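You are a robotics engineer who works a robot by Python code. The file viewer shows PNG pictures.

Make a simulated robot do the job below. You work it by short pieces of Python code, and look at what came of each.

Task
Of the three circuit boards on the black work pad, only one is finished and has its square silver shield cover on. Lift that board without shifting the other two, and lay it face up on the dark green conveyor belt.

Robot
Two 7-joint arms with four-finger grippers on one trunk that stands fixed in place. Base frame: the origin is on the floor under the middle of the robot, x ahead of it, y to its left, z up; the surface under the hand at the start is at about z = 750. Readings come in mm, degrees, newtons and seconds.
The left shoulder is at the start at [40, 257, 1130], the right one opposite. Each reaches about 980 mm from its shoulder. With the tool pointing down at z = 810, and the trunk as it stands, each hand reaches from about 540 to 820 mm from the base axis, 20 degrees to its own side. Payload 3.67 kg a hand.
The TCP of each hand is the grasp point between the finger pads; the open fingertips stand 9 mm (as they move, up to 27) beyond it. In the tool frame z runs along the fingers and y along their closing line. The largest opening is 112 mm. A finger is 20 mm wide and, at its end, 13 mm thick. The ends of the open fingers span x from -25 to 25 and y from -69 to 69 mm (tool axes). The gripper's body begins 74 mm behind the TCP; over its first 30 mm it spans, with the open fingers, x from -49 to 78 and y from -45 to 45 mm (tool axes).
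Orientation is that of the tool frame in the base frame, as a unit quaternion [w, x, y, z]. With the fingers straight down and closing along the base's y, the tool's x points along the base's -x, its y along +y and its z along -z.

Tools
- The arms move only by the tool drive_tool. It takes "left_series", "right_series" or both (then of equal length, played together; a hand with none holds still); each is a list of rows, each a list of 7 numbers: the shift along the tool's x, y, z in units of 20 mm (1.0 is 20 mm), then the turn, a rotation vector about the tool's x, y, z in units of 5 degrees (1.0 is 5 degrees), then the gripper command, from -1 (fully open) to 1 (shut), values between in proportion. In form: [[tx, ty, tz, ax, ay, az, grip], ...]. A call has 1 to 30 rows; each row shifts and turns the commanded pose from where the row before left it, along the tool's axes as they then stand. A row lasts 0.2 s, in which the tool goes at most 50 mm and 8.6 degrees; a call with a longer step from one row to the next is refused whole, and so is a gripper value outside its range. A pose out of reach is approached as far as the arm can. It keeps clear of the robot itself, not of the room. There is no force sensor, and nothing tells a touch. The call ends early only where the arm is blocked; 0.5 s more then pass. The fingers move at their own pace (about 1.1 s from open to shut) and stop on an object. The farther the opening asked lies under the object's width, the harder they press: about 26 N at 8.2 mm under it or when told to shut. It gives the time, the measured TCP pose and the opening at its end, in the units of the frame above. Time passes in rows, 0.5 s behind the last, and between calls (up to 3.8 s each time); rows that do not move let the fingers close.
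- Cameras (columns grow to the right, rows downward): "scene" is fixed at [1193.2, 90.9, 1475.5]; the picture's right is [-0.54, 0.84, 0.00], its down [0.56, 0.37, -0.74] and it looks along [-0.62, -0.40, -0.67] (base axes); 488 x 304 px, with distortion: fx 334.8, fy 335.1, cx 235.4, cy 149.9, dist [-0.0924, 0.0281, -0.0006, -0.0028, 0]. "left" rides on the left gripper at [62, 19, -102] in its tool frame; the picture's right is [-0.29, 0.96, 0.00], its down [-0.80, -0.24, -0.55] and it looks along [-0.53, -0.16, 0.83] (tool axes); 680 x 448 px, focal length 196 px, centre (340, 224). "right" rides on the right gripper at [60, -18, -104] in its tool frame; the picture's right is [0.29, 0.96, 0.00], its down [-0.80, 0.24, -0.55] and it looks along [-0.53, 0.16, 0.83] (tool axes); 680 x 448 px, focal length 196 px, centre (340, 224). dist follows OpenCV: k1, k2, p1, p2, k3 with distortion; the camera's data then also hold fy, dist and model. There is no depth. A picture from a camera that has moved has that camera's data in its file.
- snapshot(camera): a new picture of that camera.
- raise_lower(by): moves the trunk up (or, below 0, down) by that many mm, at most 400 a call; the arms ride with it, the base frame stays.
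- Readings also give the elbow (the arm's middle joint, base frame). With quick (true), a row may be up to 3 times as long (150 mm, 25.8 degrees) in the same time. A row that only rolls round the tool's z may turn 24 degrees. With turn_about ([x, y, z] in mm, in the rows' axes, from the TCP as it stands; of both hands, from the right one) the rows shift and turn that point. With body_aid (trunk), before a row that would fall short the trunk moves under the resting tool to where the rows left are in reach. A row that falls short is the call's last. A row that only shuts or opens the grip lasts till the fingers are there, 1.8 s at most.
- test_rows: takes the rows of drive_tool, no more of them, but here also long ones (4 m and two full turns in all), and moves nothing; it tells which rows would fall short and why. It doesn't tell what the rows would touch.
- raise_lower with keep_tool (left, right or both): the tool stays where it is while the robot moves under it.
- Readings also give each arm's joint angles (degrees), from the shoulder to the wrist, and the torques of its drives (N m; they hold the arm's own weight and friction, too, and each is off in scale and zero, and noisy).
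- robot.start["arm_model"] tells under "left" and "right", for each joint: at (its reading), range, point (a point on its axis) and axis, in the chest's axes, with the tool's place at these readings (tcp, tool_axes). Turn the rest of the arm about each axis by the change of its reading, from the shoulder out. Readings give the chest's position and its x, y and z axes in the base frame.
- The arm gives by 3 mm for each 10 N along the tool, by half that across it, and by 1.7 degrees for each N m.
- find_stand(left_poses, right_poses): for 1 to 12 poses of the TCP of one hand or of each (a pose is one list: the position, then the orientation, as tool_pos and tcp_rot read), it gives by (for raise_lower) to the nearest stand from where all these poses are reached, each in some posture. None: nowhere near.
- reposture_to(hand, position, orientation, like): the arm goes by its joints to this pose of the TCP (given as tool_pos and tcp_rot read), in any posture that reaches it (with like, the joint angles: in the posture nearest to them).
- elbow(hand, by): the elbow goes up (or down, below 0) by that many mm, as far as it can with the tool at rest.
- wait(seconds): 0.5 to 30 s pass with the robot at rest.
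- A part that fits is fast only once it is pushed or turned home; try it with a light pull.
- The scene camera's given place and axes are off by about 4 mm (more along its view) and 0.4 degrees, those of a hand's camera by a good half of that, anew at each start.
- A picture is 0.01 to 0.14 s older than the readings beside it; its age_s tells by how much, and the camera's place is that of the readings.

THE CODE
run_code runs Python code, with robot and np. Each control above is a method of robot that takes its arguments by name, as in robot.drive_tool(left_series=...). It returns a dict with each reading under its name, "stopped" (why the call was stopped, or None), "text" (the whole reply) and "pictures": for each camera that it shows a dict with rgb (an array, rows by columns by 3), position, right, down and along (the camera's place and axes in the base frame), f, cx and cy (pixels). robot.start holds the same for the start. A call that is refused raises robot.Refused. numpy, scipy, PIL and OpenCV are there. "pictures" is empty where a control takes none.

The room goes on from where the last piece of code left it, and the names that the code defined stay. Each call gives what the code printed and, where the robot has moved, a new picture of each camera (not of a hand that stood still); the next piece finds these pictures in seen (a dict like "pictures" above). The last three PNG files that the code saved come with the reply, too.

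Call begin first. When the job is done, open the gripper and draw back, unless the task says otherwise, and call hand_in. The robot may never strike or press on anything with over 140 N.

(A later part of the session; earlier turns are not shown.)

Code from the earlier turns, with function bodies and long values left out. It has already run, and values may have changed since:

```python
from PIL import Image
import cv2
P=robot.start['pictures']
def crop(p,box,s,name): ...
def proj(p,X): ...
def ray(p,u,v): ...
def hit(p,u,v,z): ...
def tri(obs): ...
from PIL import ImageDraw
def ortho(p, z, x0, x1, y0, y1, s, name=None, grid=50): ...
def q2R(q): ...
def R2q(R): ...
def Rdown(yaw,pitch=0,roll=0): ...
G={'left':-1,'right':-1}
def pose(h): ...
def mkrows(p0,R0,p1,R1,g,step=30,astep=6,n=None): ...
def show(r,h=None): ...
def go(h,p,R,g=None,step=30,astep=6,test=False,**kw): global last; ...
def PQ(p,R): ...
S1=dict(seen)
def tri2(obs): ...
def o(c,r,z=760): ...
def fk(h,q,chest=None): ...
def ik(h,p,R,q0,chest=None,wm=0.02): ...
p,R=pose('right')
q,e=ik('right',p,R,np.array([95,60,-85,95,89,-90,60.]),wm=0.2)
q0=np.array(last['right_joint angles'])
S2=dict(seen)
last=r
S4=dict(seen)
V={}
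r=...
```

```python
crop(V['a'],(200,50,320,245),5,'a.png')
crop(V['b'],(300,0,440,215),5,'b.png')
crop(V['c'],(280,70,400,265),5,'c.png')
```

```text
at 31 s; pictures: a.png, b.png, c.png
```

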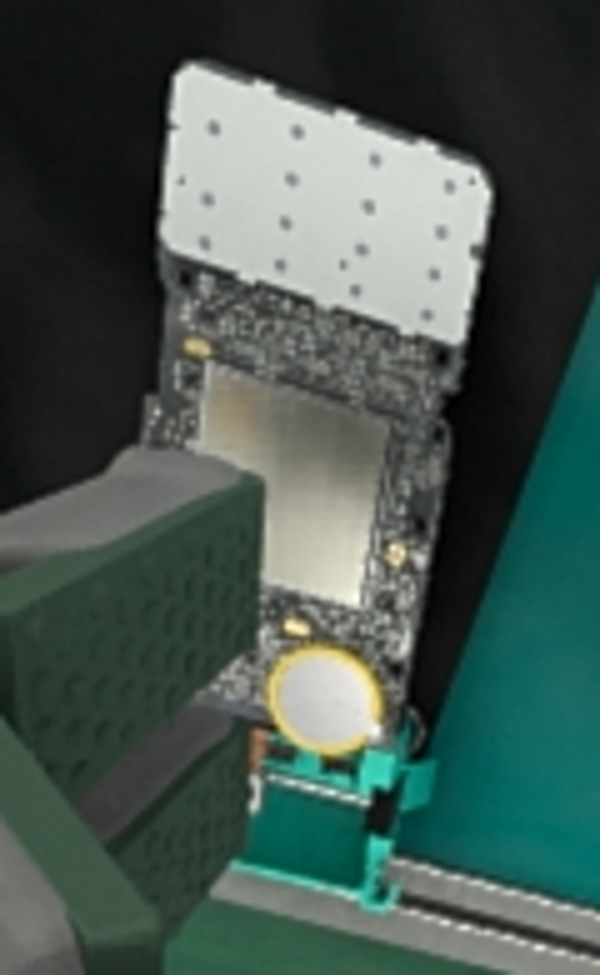

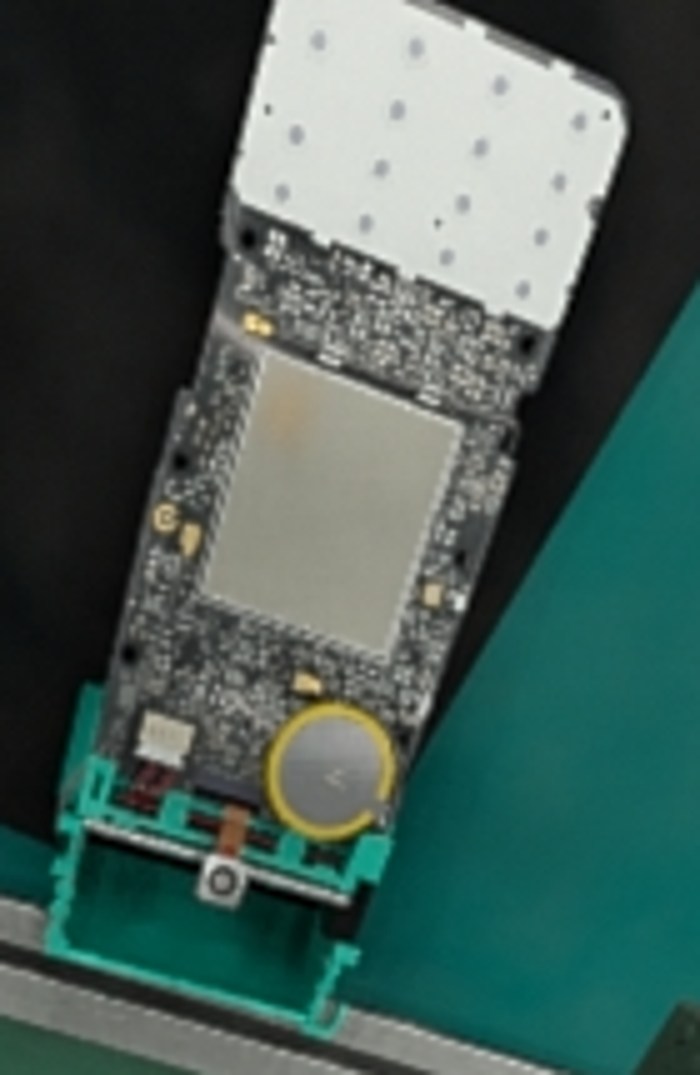

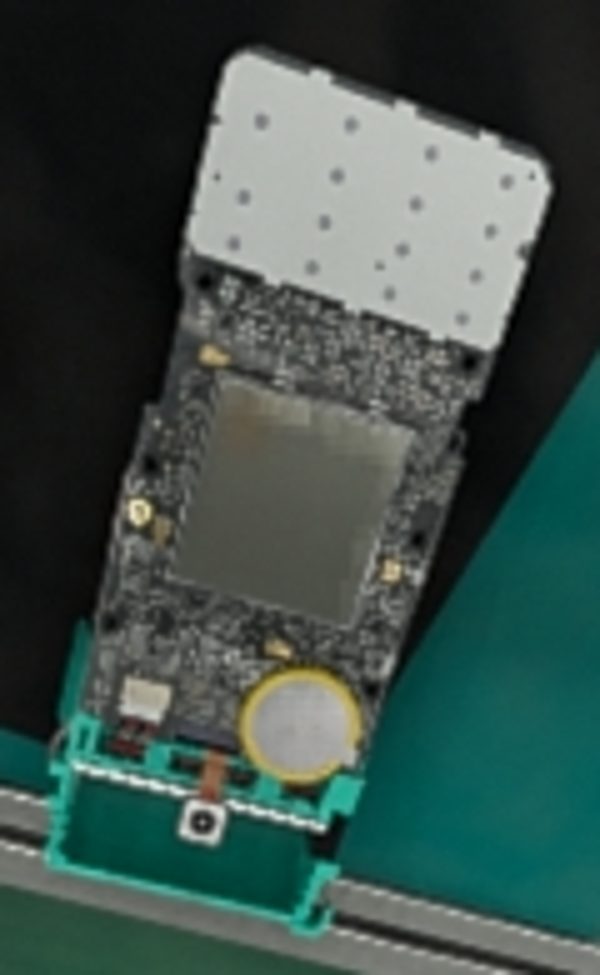

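```python
off={'a':(200,50),'b':(300,0),'c':(280,70)}
F={'dot1':{'a':(214,127),'b':(318,41),'c':(261,121)},
'dot2':{'a':(449,186),'b':(579,122),'c':(506,182)},
'dot3':{'a':(205,243),'b':(282,192),'c':(234,243)},
'dot4':{'a':(427,316),'b':(523,289),'c':(461,318)},
'hole1':{'a':(185,277),'b':(247,238),'c':(204,280)},
'hole2':{'a':(441,355),'b':(526,343),'c':(468,361)},
'hole3':{'a':(419,524),'b':(460,557),'c':(418,538)},
'hole4':{'a':(395,668),'b':(401,738),'c':(371,689)},
'hole5':{'b':(180,461),'c':(150,464)},
'hole6':{'b':(129,653),'c':(111,621)},
'sh1':{'a':(207,362),'b':(266,347),'c':(222,376)},
'sh2':{'a':(389,420),'b':(463,424),'c':(415,431)},
'sh3':{'a':(360,605),'b':(389,657),'c':(353,626)},
'sh4':{'b':(201,592),'c':(169,575)},
'gold':{'a':(296,627),'b':(306,683),'c':(277,648)},
'coin':{'a':(325,700),'b':(332,771),'c':(301,725)},
'cam':{'b':(222,881),'c':(203,821)},
'gcornerL':{'a':(385,905),'b':(330,1028),'c':(315,927)},
'gcornerR':{'b':(55,945),'c':(55,862)},
'notchR':{'a':(147,395),'b':(180,389),'c':(146,405)},
'notchL':{'a':(452,430),'b':(519,455),'c':(465,462)},
}
X3={}
for k,d in F.items():
    X,e=tri([(V[n],off[n][0]+u/5-0.5,off[n][1]+v/5-0.5) for n,(u,v) in d.items()]); X3[k]=X; print(k,np.round(X,1),e)
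for k,d in {'padc':{'a':(686,70),'c':(902,100)},'screw1':{'a':(683,490),'b':(842,454),'c':(801,533)},'screw0':{'a':(99,334),'b':(217,261),'c':(201,377)},'screw2':{'a':(1060,591),'b':(1223,571),'c':(1174,631)}}.items():
    X,e=tri([(V[n],u/2-0.5,v/2-0.5) for n,(u,v) in d.items()]); X3[k]=X; print(k,np.round(X,1),e)
```

```text
dot1 [ 632.3 -198.2  757.4] [array([0.4, 1. ]), array([ 0.3, -0.6]), array([-0.4, -0.6])]
dot2 [ 658.6 -164.8  757.3] [array([0.3, 0.9]), array([ 0.2, -0.7]), array([-0.2, -0.4])]
dot3 [ 645.9 -210.4  761.3] [array([0.4, 0.8]), array([ 0.3, -0.6]), array([-0.4, -0.3])]
dot4 [ 674.4 -179.6  761.7] [array([0.3, 0.6]), array([ 0.1, -0.6]), array([-0.2, -0.1])]
hole1 [ 648.5 -217.8  761.4] [array([0.4, 0.8]), array([ 0.3, -0.4]), array([-0.4, -0.5])]
hole2 [ 681.4 -181.1  762. ] [array([0.3, 0.8]), array([ 0.2, -0.6]), array([-0.3, -0.3])]
hole3 [ 705.8 -201.9  768.3] [array([0.3, 0.7]), array([ 0.3, -0.5]), array([-0.4, -0.3])]
hole4 [ 728.8 -222.5  774.9] [array([0.3, 0.8]), array([ 0.4, -0.6]), array([-0.5, -0.3])]
hole5 [ 670.9 -241.2  767.8] [array([0.3, 0.2]), array([-0.2, -0.1])]
hole6 [ 693.3 -263.1  772.5] [array([0.3, 0.1]), array([-0.3, -0.1])]
sh1 [ 662.7 -221.3  768.1] [array([0.4, 1.3]), array([ 0.1, -0.7]), array([-0.2, -0.7])]
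sh2 [ 686.8 -195.1  768.7] [array([0.7, 0.9]), array([ 0.6, -1.2]), array([-0.9,  0. ])]
sh3 [ 713.6 -219.8  776.7] [array([0.5, 0.9]), array([ 0.3, -1. ]), array([-0.6, -0.1])]
sh4 [ 689.7 -246.8  774.7] [array([-0.2, -0.1]), array([0.2, 0.1])]
gold [ 711.3 -235.2  776.7] [array([0.4, 0.7]), array([ 0.3, -0.7]), array([-0.5, -0.2])]
coin [ 726.3 -237.   782.5] [array([0.3, 0.7]), array([ 0.1, -0.7]), array([-0.3, -0.1])]
cam [ 735.6 -264.4  787.5] [array([0.2, 0.1]), array([-0.2, -0.1])]
gcornerL [ 776.8 -258.1  782.9] [array([0.2, 0.4]), array([-0.1, -0.5]), array([-0.1,  0.1])]
gcornerR [ 735.1 -302.9  780.6] [array([0.4, 0.1]), array([-0.4, -0.1])]
notchR [ 661.5 -236.5  766.6] [array([0.3, 0.8]), array([ 0.1, -0.5]), array([-0.3, -0.4])]
notchL [ 695.5 -187.2  765.9] [array([0.1, 3. ]), array([ 0.4, -1.1]), array([ 0.1, -2.2])]
padc [ 647.6 -104.2  754.8] [array([-0. ,  0.5]), array([ 0.2, -0.4])]
screw1 [ 854.5 -206.2  754.7] [array([0.4, 0.9]), array([ 0.3, -0.9]), array([-0.7, -0. ])]
screw0 [ 595.9 -468.2  750. ] [array([-0.1,  0.7]), array([1. , 0.1]), array([-0.9, -0.6])]
screw2 [1112.1   50.6  755.6] [array([0.4, 0.8]), array([ 0.1, -0.6]), array([-0.7, -0.3])]
at 31 s; pictures: none, as the robot has not moved
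```

```python
pts=np.array([X3[k] for k in ['dot1','dot2','dot3','dot4','hole1','hole2','hole3','hole4','hole5','hole6']])
c0=pts.mean(0); nrm=np.linalg.svd(pts-c0)[2][2]; nrm*=np.sign(nrm[2]); print(c0,nrm,np.degrees(np.arccos(nrm[2])),(pts-c0)@nrm)
hd=np.radians(-42.7); U0=np.array([np.cos(hd),np.sin(hd),0]); V0=np.array([-np.sin(hd),np.cos(hd),0])
Ub=U0-nrm*(U0@nrm); Ub/=np.linalg.norm(Ub); Vb=np.cross(nrm,Ub); print(Ub,Vb)
def rect(p,O,U,Vv,u0,u1,v0,v1,s,name=None,grid=10):
    us=u1-np.arange(int((u1-u0)*s))/s; vs=v1-np.arange(int((v1-v0)*s))/s
    X=O+us[:,None,None]*U+vs[None,:,None]*Vv
    uv=proj(p,X).astype(np.float32)
    im=Image.fromarray(cv2.remap(p['rgb'],uv[...,0],uv[...,1],cv2.INTER_CUBIC))
    d=ImageDraw.Draw(im,'RGBA')
    for x in range(int(np.ceil(u0/grid))*grid,int(u1),grid):
        r=(u1-x)*s; d.line([(0,r),(im.width,r)],fill=(255,255,0,60)); d.text((2,r),str(x),fill=(255,80,80))
    for y in range(int(np.ceil(v0/grid))*grid,int(v1),grid):
        c=(v1-y)*s; d.line([(c,0),(c,im.height)],fill=(255,255,0,60)); d.text((c+2,2),str(y),fill=(255,80,80))
    if name: im.save(name)
    return im
rect(V['c'],c0,Ub,Vb,-60,130,-110,70,5,'a.png')
rect(V['b'],c0,Ub,Vb,-60,130,-110,70,5,'b.png')
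FT={112:V['c']}
ims=[]
for w in (84,62):
    g=1-2*w/112
    r=robot.drive_tool(right_series=[[0,0,0,0,0,0,g]]*2); last=r; G['right']=g; print(r['right_grip_width'])
    FT[w]=robot.snapshot(camera='right')['pictures']['right']
W=Image.new('RGB',(1200,1500))
for i,w in enumerate((112,84,62)):
    W.paste(Image.fromarray(FT[w]['rgb']).crop((200,125,500,250)).resize((1200,500),Image.BICUBIC),(0,500*i))
W.save('c.png')
```

```text
[ 674.00045842 -208.05242184  764.46685837] [-0.14609587  0.10554081  0.98362449] 10.383159117285752 [ 0.14925292 -0.22946333  0.7225052   0.27527045 -0.32470999 -0.66739226
 -0.23877774  0.75103262  0.2619627  -0.69968057]
[ 0.72039943 -0.67008947  0.17889873] [0.67799753 0.73473889 0.02186577]
84.1
62.1
at 32 s; pictures: scene, right, a.png, b.png, c.png
```

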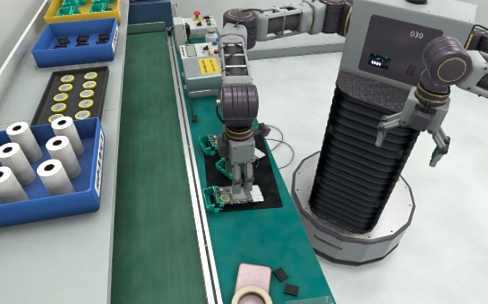

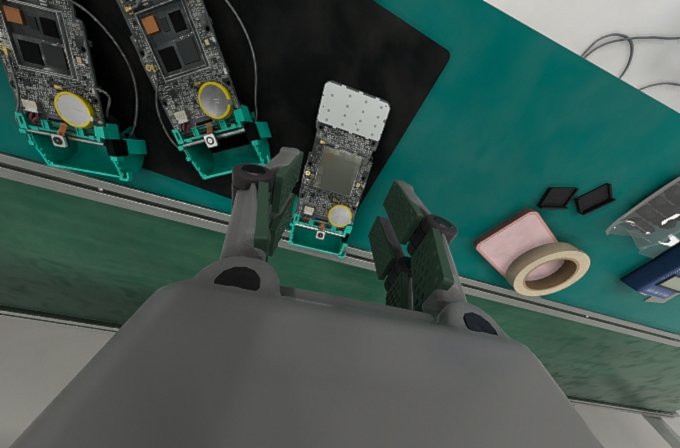

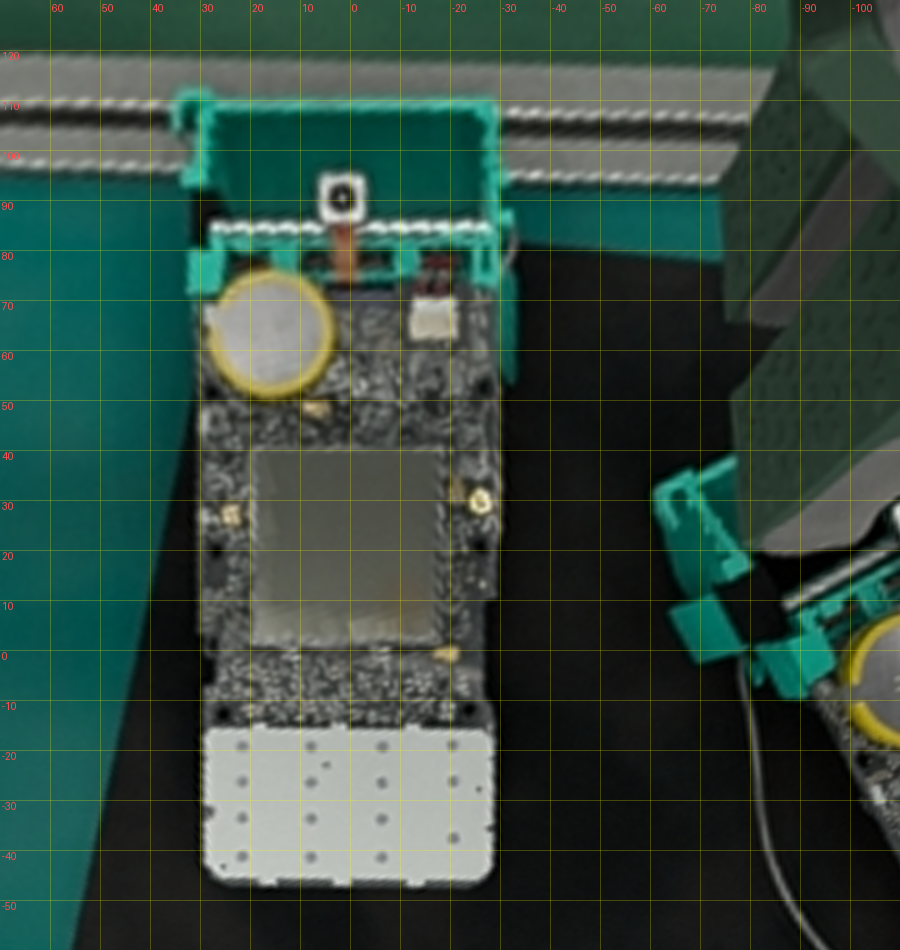

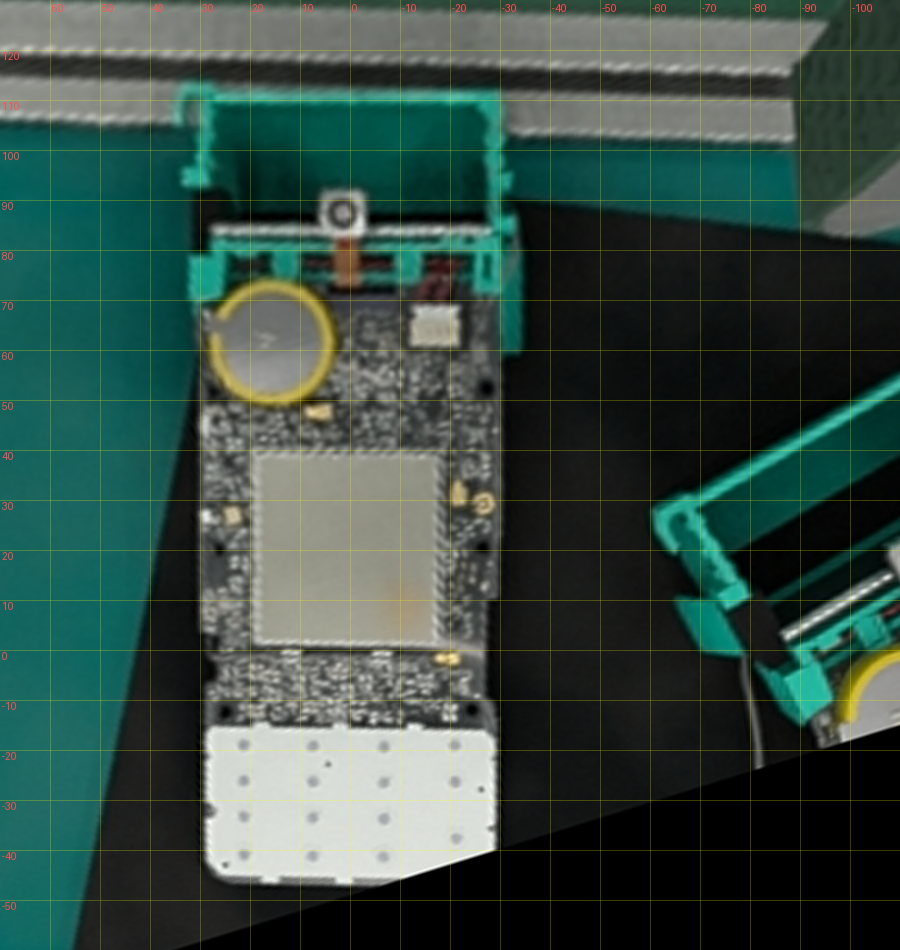

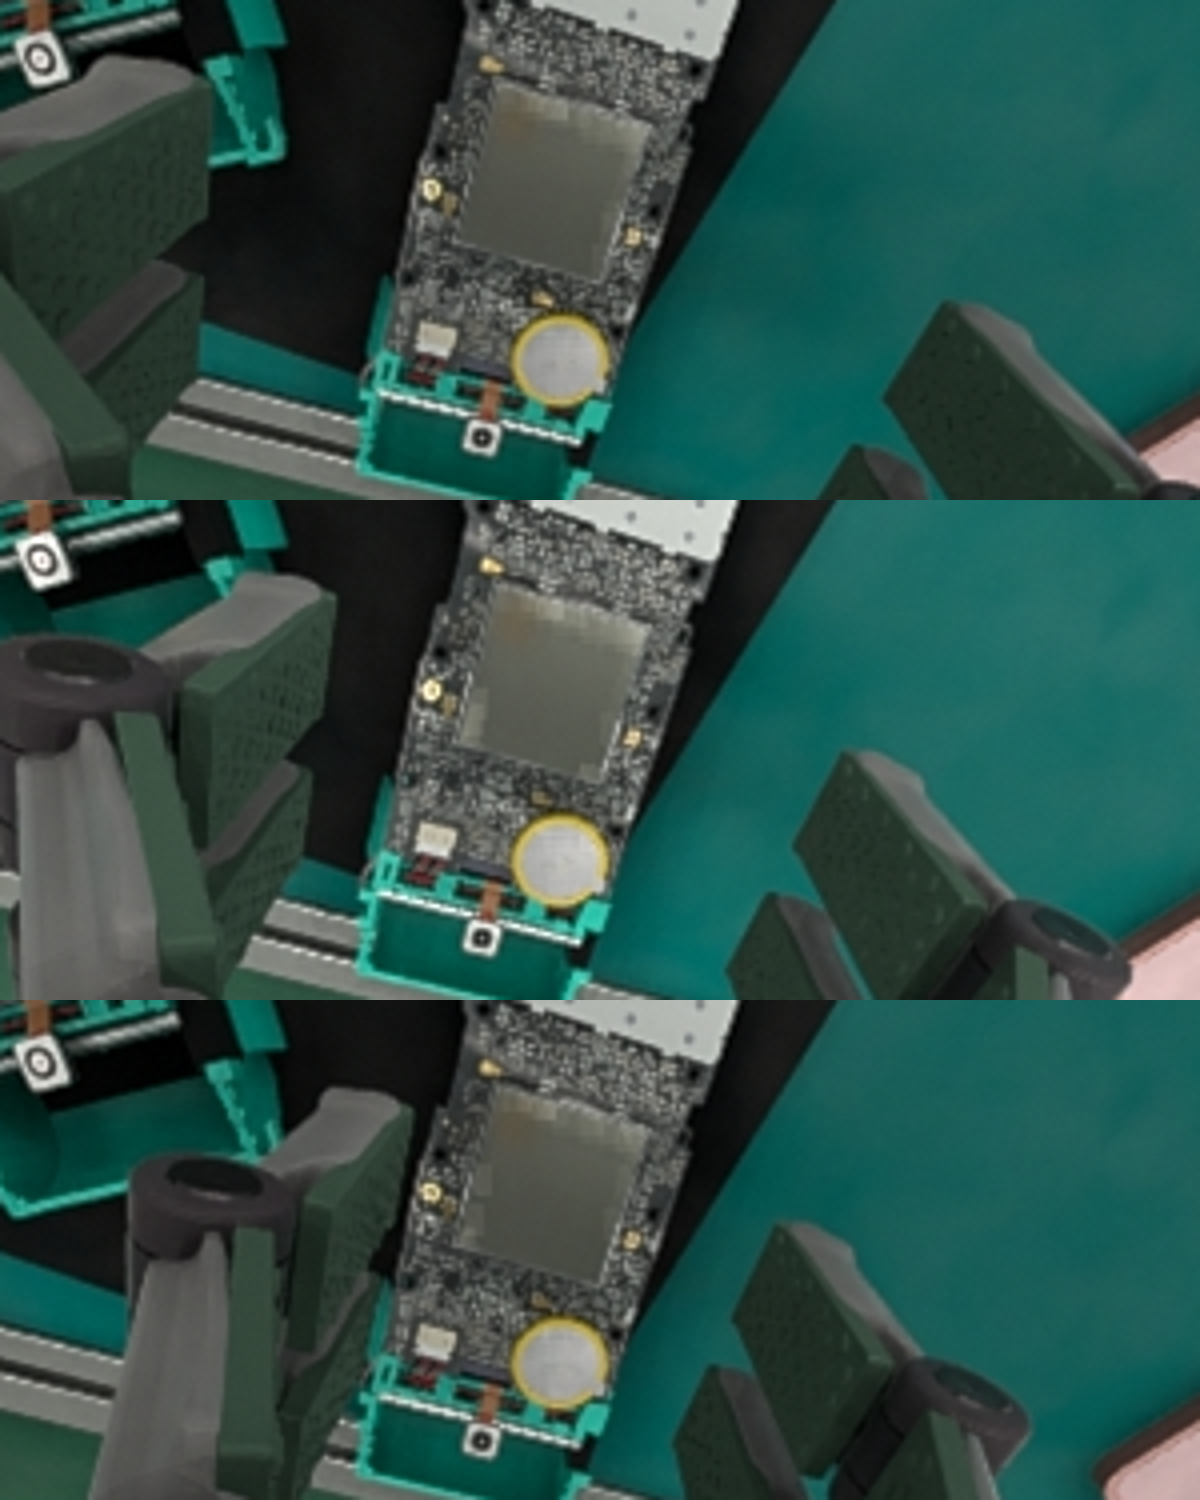

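```python
pT,RT=pose('right')
def toolray(p,u,v): return RT.T@(p['position']-pT), RT.T@ray(p,u,v)
tips={112:[(209,82),(206,212),(949,302),(885,398)],84:[(335,93),(328,212),(845,252),(794,345)],62:[(412,105),(402,218),(779,223),(733,315)]}
for w,l in tips.items():
    out=[]
    for i,(a,b) in enumerate(l):
        o_,d=toolray(FT[62],200+a/4-.5,125+b/4-.5)
        yy=(-1 if i<2 else 1)*w/2
        out.append(np.round(o_+d*(yy-o_[1])/d[1],1))
    # pair solve: same x,z and y gap = w
    res=[]
    for i in (0,1):
        o_,d1=toolray(FT[62],200+l[i][0]/4-.5,125+l[i][1]/4-.5); _,d2=toolray(FT[62],200+l[i+2][0]/4-.5,125+l[i+2][1]/4-.5)
        t=np.linalg.lstsq(np.c_[-d1,d2],np.array([0,w,0.]),rcond=None)[0]
        res.append((np.round(o_+d1*t[0],1),np.round(o_+d2*t[1],1)))
    print(w,res)
# rectified strips across the conveyor for heights
print(o_)
```

```text
112 [(array([ 25.7, -55.2,   5.3]), array([25.7, 56.8,  5.3])), (array([  6.7, -55. ,   6.4]), array([ 6.4, 57. ,  6.2]))]
84 [(array([ 25.9, -41.2,  16.6]), array([25.2, 42.8, 16.4])), (array([  6.3, -40.3,  19. ]), array([ 5.7, 43.7, 18.8]))]
62 [(array([ 26.5, -30.4,  20.2]), array([25.6, 31.6, 20. ])), (array([  6.3, -29. ,  24.9]), array([ 5.6, 33. , 24.6]))]
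[  60.87057581  -16.85626753 -104.92716162]
at 32 s; pictures: none, as the robot has not moved
```

```python
a_=X3['screw2']-X3['screw0']; a_[2]=0; a_/=np.linalg.norm(a_); n_=np.array([a_[1],-a_[0],0]); print(a_,n_)
O=np.array([*X3['screw1'][:2],750.])
views={'scene':P['scene'],'r0':P['right'],'S1':S1['right'],'S2':S2['right'],'S4':S4['right'],'b':V['b'],'c':V['c'],'l0':P['left']}
W=Image.new('RGB',(1400,8*150))
for i,(k,p) in enumerate(views.items()):
    s0={'scene':-400,'r0':-750,'S1':-620,'S2':-850,'S4':-720,'b':-520,'c':-520,'l0':-650}[k]
    im=rect(p,O,a_,-n_,s0-18,s0+19,-300,50,4,None,20); W.paste(im,(0,150*i))
    print(k,'cam n,z',round((p['position']-O)@n_,1),p['position'][2])
W.save('a.png')
```

```text
[0.7053392  0.70886995 0.        ] [ 0.70886995 -0.7053392   0.        ]
scene cam n,z 30.5 1475.5
r0 cam n,z -82.7 1156.8
S1 cam n,z -191.6 1034.7
S2 cam n,z -104.3 1159.3
S4 cam n,z -122.9 1065.4
b cam n,z -106.0 973.6
c cam n,z -165.6 952.2
l0 cam n,z -398.5 1145.2
at 32 s; pictures: a.png
```

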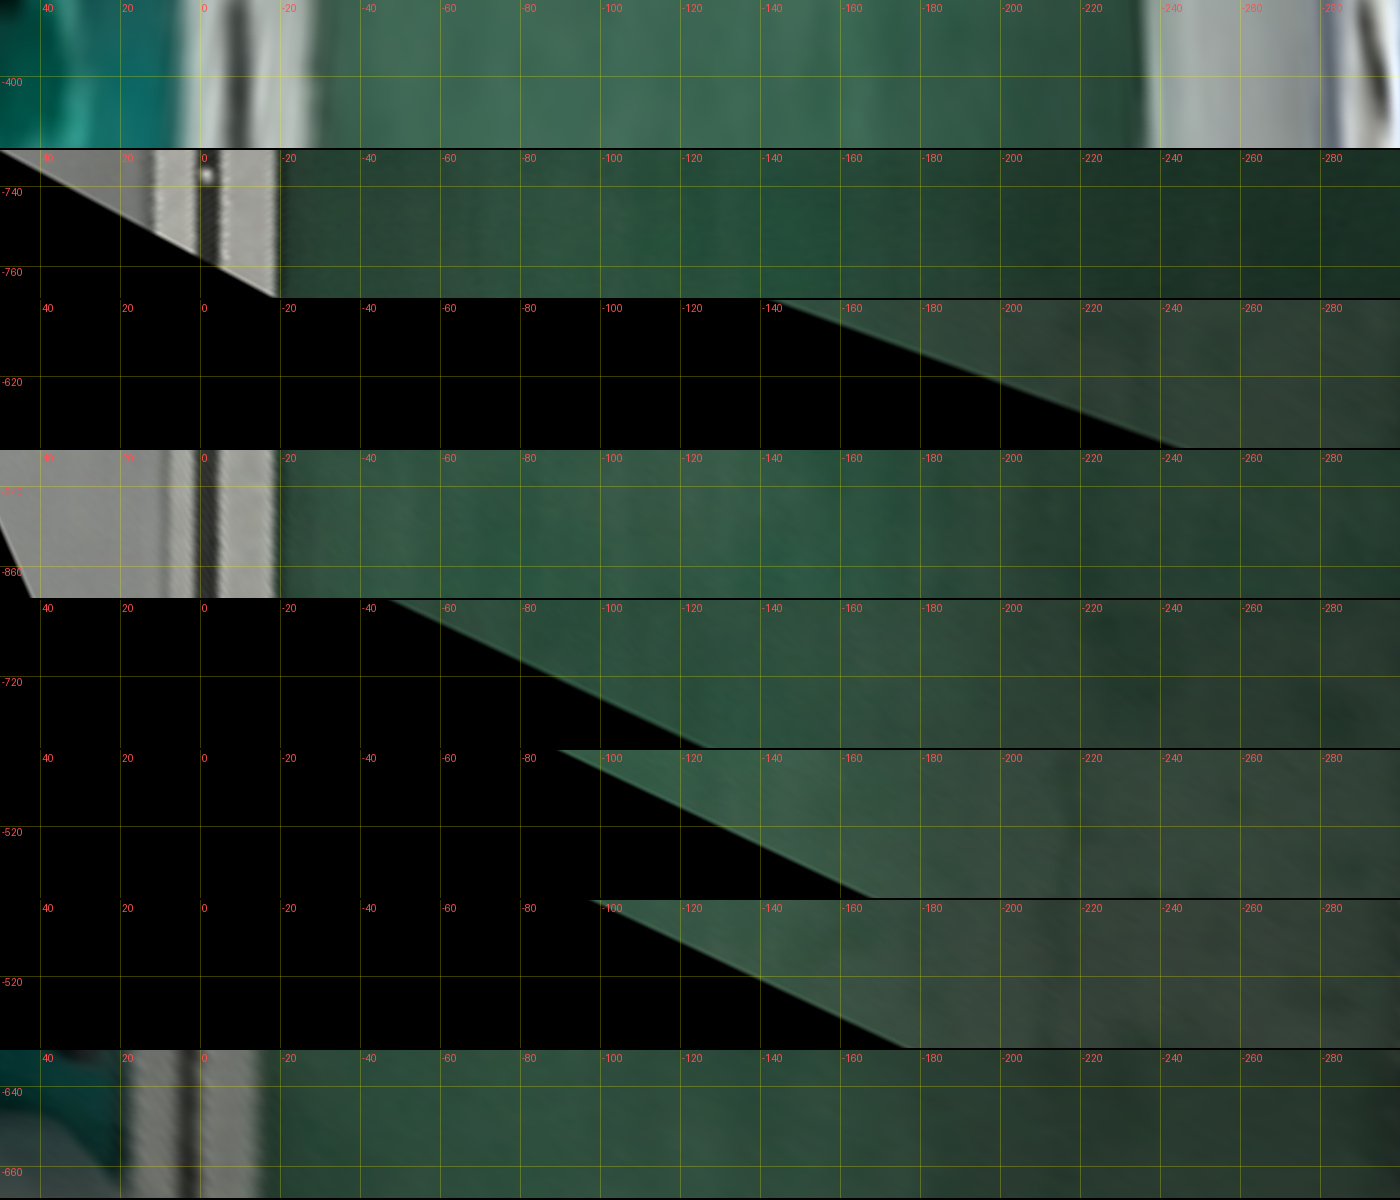

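```python
Image.fromarray(P['scene']['rgb']).resize((1464,912),Image.BICUBIC).save('a.png')
def br(p,gm=0.7): return Image.fromarray((255*(p['rgb']/255.)**gm).astype(np.uint8))
br(S2['right']).resize((1360,896),Image.BICUBIC).save('b.png')
br(P['right']).resize((1360,896),Image.BICUBIC).save('c.png')
```

```text
at 32 s; pictures: a.png, b.png, c.png
```

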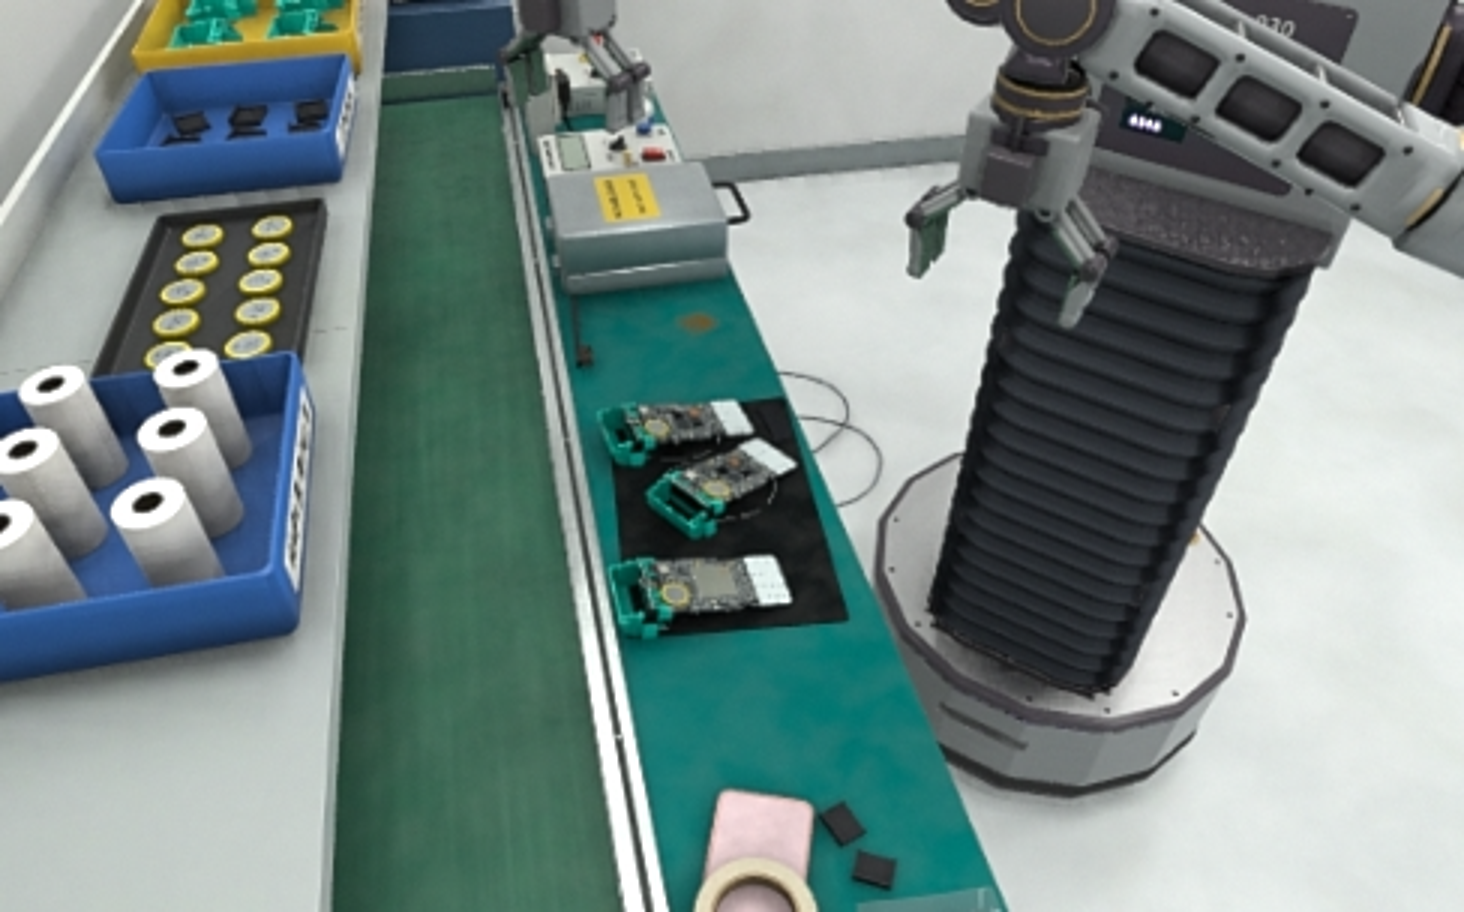

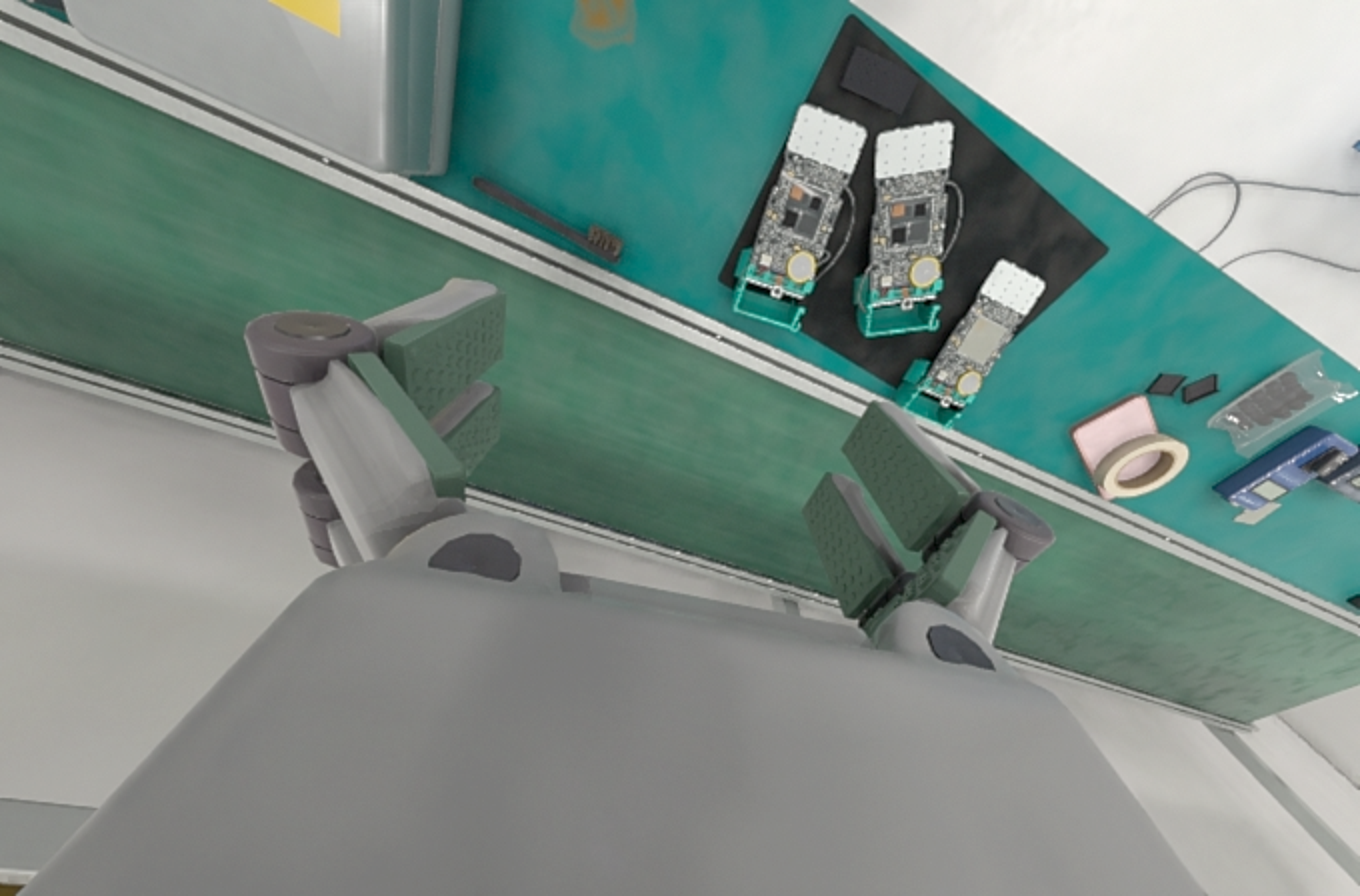

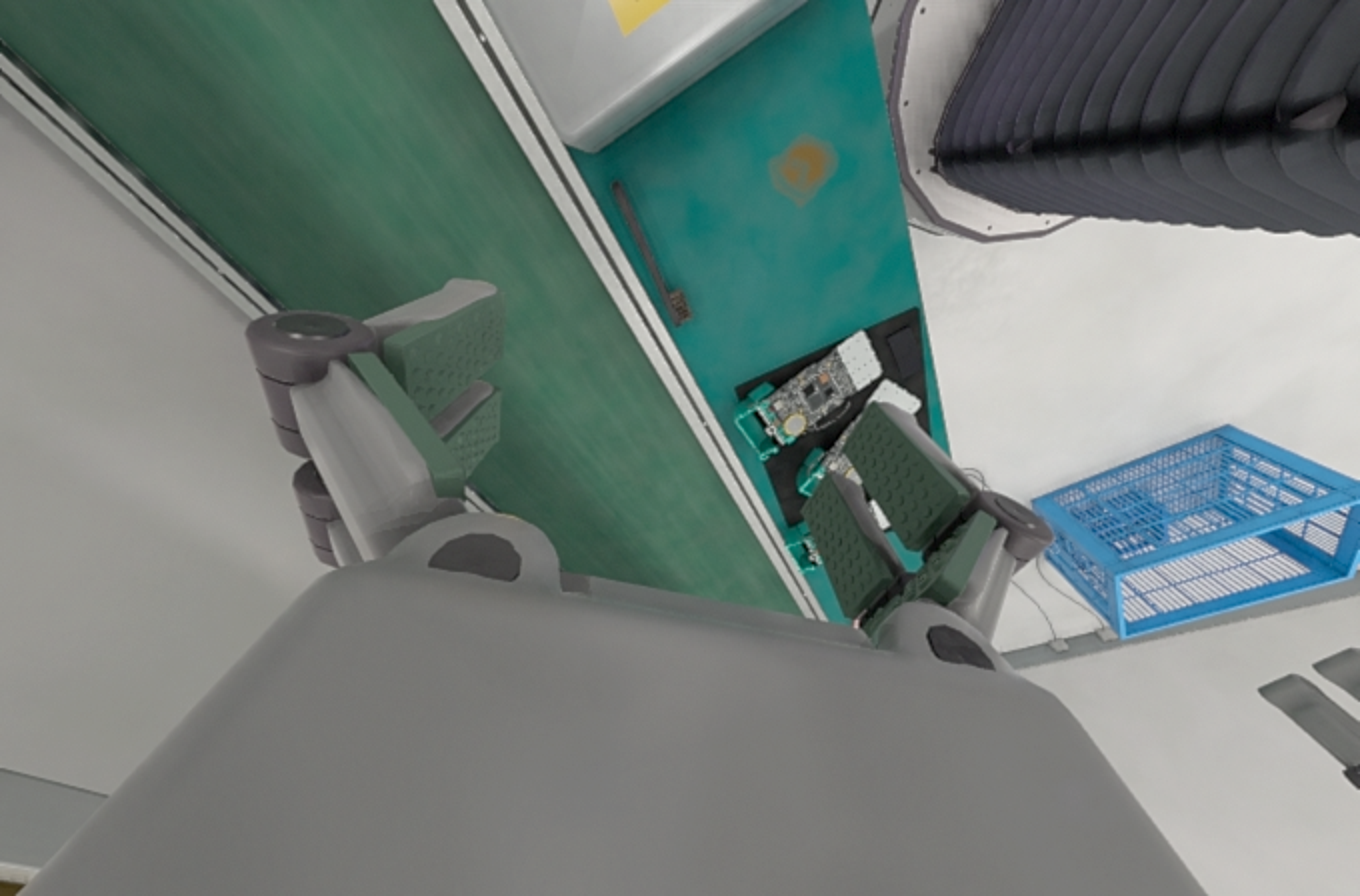

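```python
def nz(X): return np.round([(X-O)@a_,(X-O)@n_,X[2]],1)
def line_nz(obs):
    A=[];b=[]
    for p,u,v in obs:
        d=ray(p,u,v); dn=d@n_; dz=d[2]; L=np.hypot(dn,dz); cn=(p['position']-O)@n_; cz=p['position'][2]
        A.append([dz/L,-dn/L]); b.append((dz*cn-dn*cz)/L)
    x=np.linalg.lstsq(np.array(A),np.array(b),rcond=None)[0]; return np.round(x,1),np.round(np.array(A)@x-b,1)
print(line_nz([(P['scene'],347/3,600/3),(S2['right'],5,437)]))
print('right TCP',nz(pose('right')[0]),'S2 tcp',nz(np.array([516.9,-479.7,1055.5])), 'left',nz(pose('left')[0]))
RL=Rdown(-40,-55); print(RL)
go('left',[560,60,1020],RL,test=True)
```

```text
(array([ 125.9, 1134.3]), array([0., 0.]))
right TCP [-126.5 -104.8  847.8] S2 tcp [-432.   -46.4 1055.5] left [ -17.1 -484.6  963.8]
[[-0.43938504  0.64278761  0.62750687]
 [ 0.36868783  0.76604444 -0.52654078]
 [-0.81915204  0.         -0.57357644]]
every row is in reach
at 32 s; pictures: scene
```

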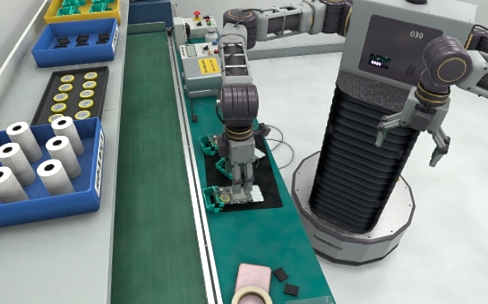

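```python
r=go('left',[600,80,1000],Rdown(-45,-60))
L1=robot.snapshot(camera='left')['pictures']['left']
br(L1).rotate(180).resize((1360,896),Image.BICUBIC).save('a.png')
```

```text
left [599.9, 76.8, 1000.6] yaw -44.2 z [ 0.614 -0.611 -0.499] w 112.2 J [80.0, 59.0, -70.3, 121.6, -109.8, 45.0, -156.0] elb [244.8, 542.8, 1029.2]
stopped None clock 36.1
at 36 s; pictures: scene, left, a.png
```

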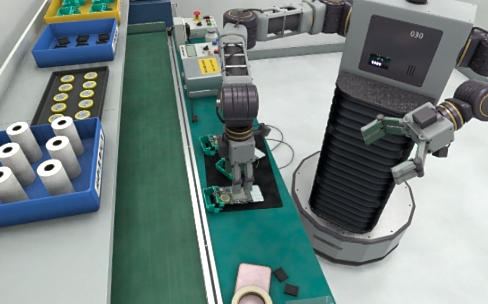

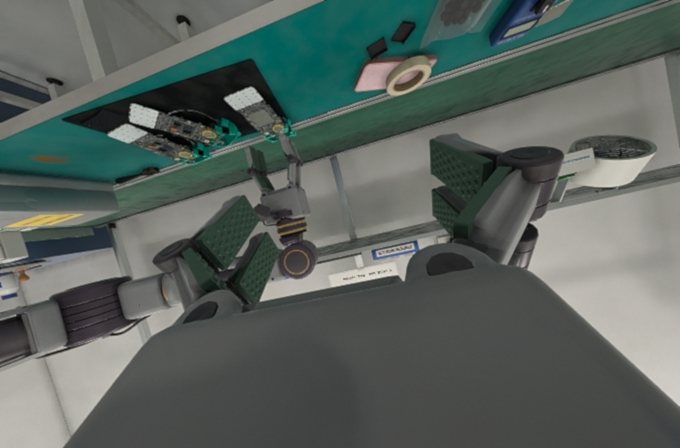

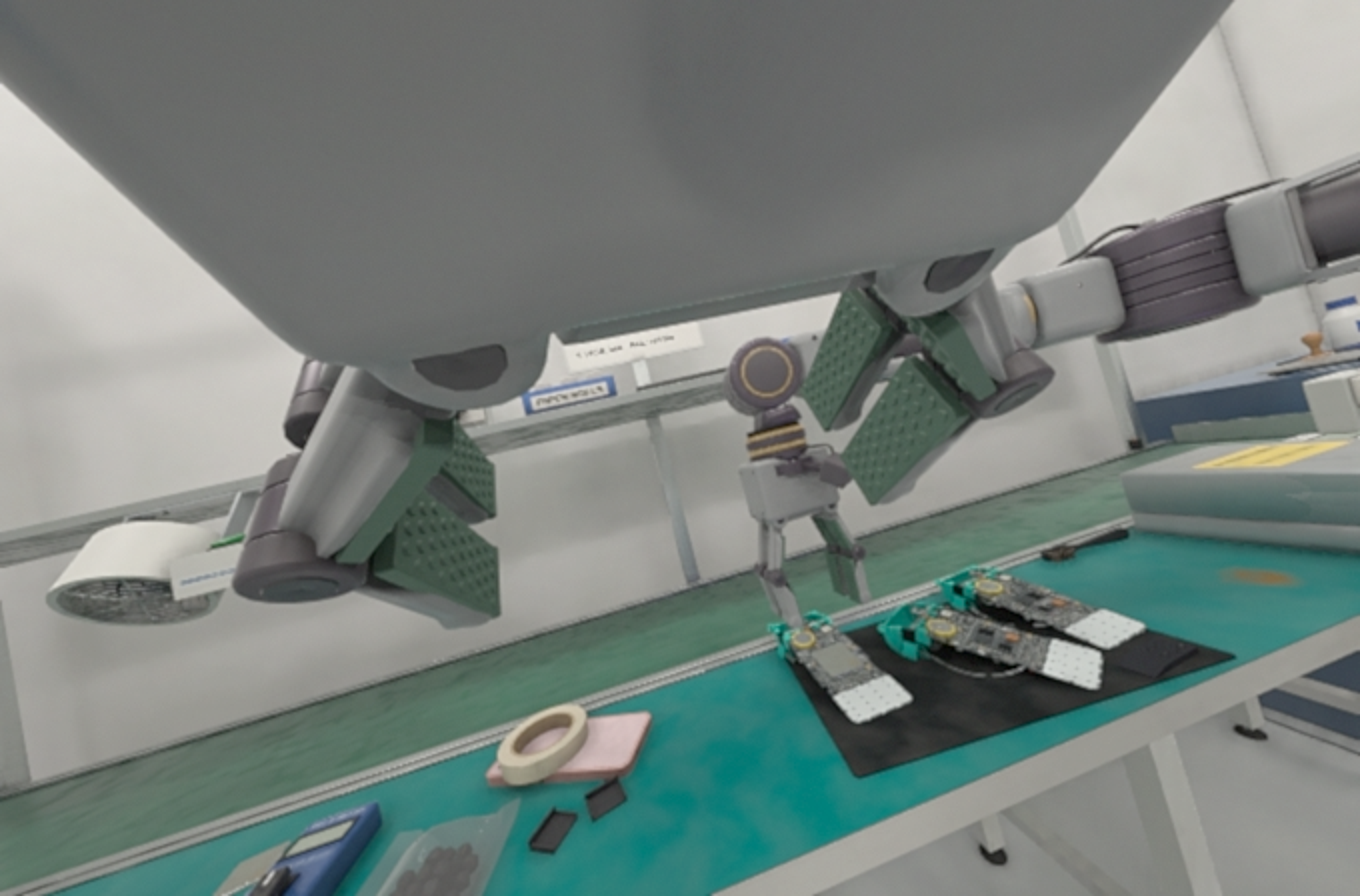

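```python
im=br(L1).rotate(180).crop((220,140,440,330)).resize((1320,1140),Image.BICUBIC); im.save('a.png')
def Lp(a,b): return (679.5-(a/2), 447.5-(b/2))
print(nz(L1['position']))
for pt in [(600,405),(600,412),(600,420),(600,428)]:
    print(pt,line_nz([(P['scene'],347/3,600/3),(L1,*Lp(*pt))]))
# wrist top
pw=fk('right',last['right_joint angles'])[2][5]; print(pw, proj(L1,pw), Lp(765,372))
d=ray(L1,*Lp(760,337)); t=((pw-L1['position'])[:2]@d[:2])/(d[:2]@d[:2]); print('top',L1['position']+t*d)
# belt far edge
for p,uv in [(L1,Lp(600,612)),(S2['right'],(300,263)),(P['right'],(75,97)),(V['b'],(75,290)),(V['c'],(60,316))]:
    print(nz(hit(p,*uv,750)),nz(p['position']))
```

```text
[  40.4 -499.2  996.8]
(600, 405) (array([ 129.5, 1121.3]), array([-0.,  0.]))
(600, 412) (array([ 132.4, 1110.9]), array([0., 0.]))
(600, 420) (array([ 135.8, 1098.9]), array([0., 0.]))
(600, 428) (array([ 139.1, 1086.8]), array([-0., -0.]))
[ 686.80221406 -217.58333335 1073.74750182] [299.29741788 262.89939144] (297.0, 261.5)
top [ 679.22213088 -220.46444895 1106.49619335]
[147.2 333.6 750. ] [  40.4 -499.2  996.8]
[-398.1  320.5  750. ] [-457.4 -104.3 1159.3]
[-801.6  324.4  750. ] [-589.   -82.7 1156.8]
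[-503.1  319.8  750. ] [-150.  -106.   973.6]
[-516.   313.6  750. ] [-144.2 -165.6  952.2]
at 36 s; pictures: a.png
```

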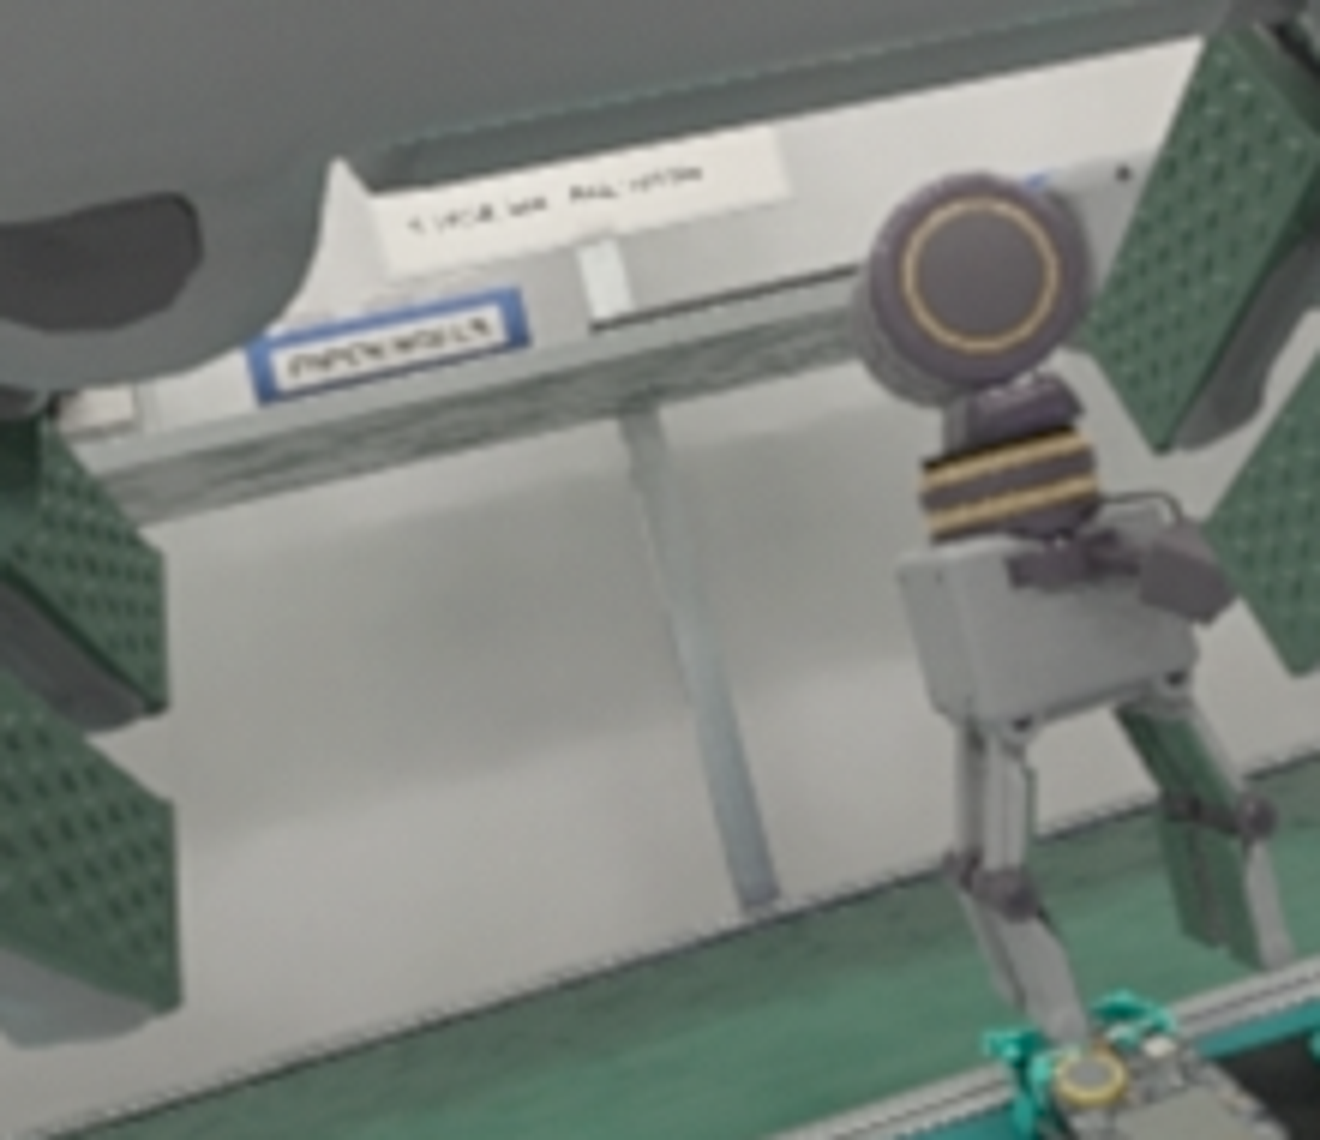

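```python
def W_(a,n,z): return np.array([*(O+a*a_+n*n_)[:2],z])
G['right']=1-2*78/112
B={}
def snap(c='right'):
    return robot.snapshot(camera=c)['pictures'][c]
r=go('right',W_(-126,-105,870),Rdown(-43))
r=go('right',W_(-480,10,870),Rdown(-45)); robot.wait(seconds=0.5); B['h']=snap()
r=go('right',W_(-480,10,815),Rdown(-45)); robot.wait(seconds=0.5); B['0']=snap()
t=go('right',W_(-480,140,815),Rdown(-45),test=True)
r=go('right',W_(-480,75,815),Rdown(-45),step=20); robot.wait(seconds=0.5); B['1']=snap()
L2=snap('left'); br(L2).rotate(180).crop((300,130,680,330)).resize((1520,800),Image.BICUBIC).save('a.png')
```

```text
right [690.4, -222.0, 871.3] yaw -43.0 z [ 0.005  0.002 -1.   ] w 77.9 J [96.0, 35.3, -93.0, 71.8, 94.3, -91.5, 79.4] elb [345.2, -431.9, 1079.9]
stopped None clock 37.0
right [524.1, -550.5, 871.3] yaw -45.3 z [ 0.  0. -1.] w 77.9 J [94.9, 81.6, -89.9, 93.3, 91.0, -94.7, 57.1] elb [126.5, -601.5, 1059.4]
stopped None clock 40.7
right [523.0, -551.9, 813.7] yaw -45.3 z [ 0.  0. -1.] w 77.9 J [89.7, 82.1, -91.6, 93.7, 89.8, -87.9, 57.0] elb [122.6, -599.6, 1053.8]
stopped None clock 42.1
every row is in reach
right [568.5, -601.1, 814.5] yaw -44.8 z [-0.005  0.004 -1.   ] w 77.9 J [88.8, 74.5, -90.4, 77.1, 90.2, -88.4, 47.4] elb [164.1, -587.6, 1051.9]
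stopped None clock 43.7
at 44 s; pictures: scene, right, a.png
```

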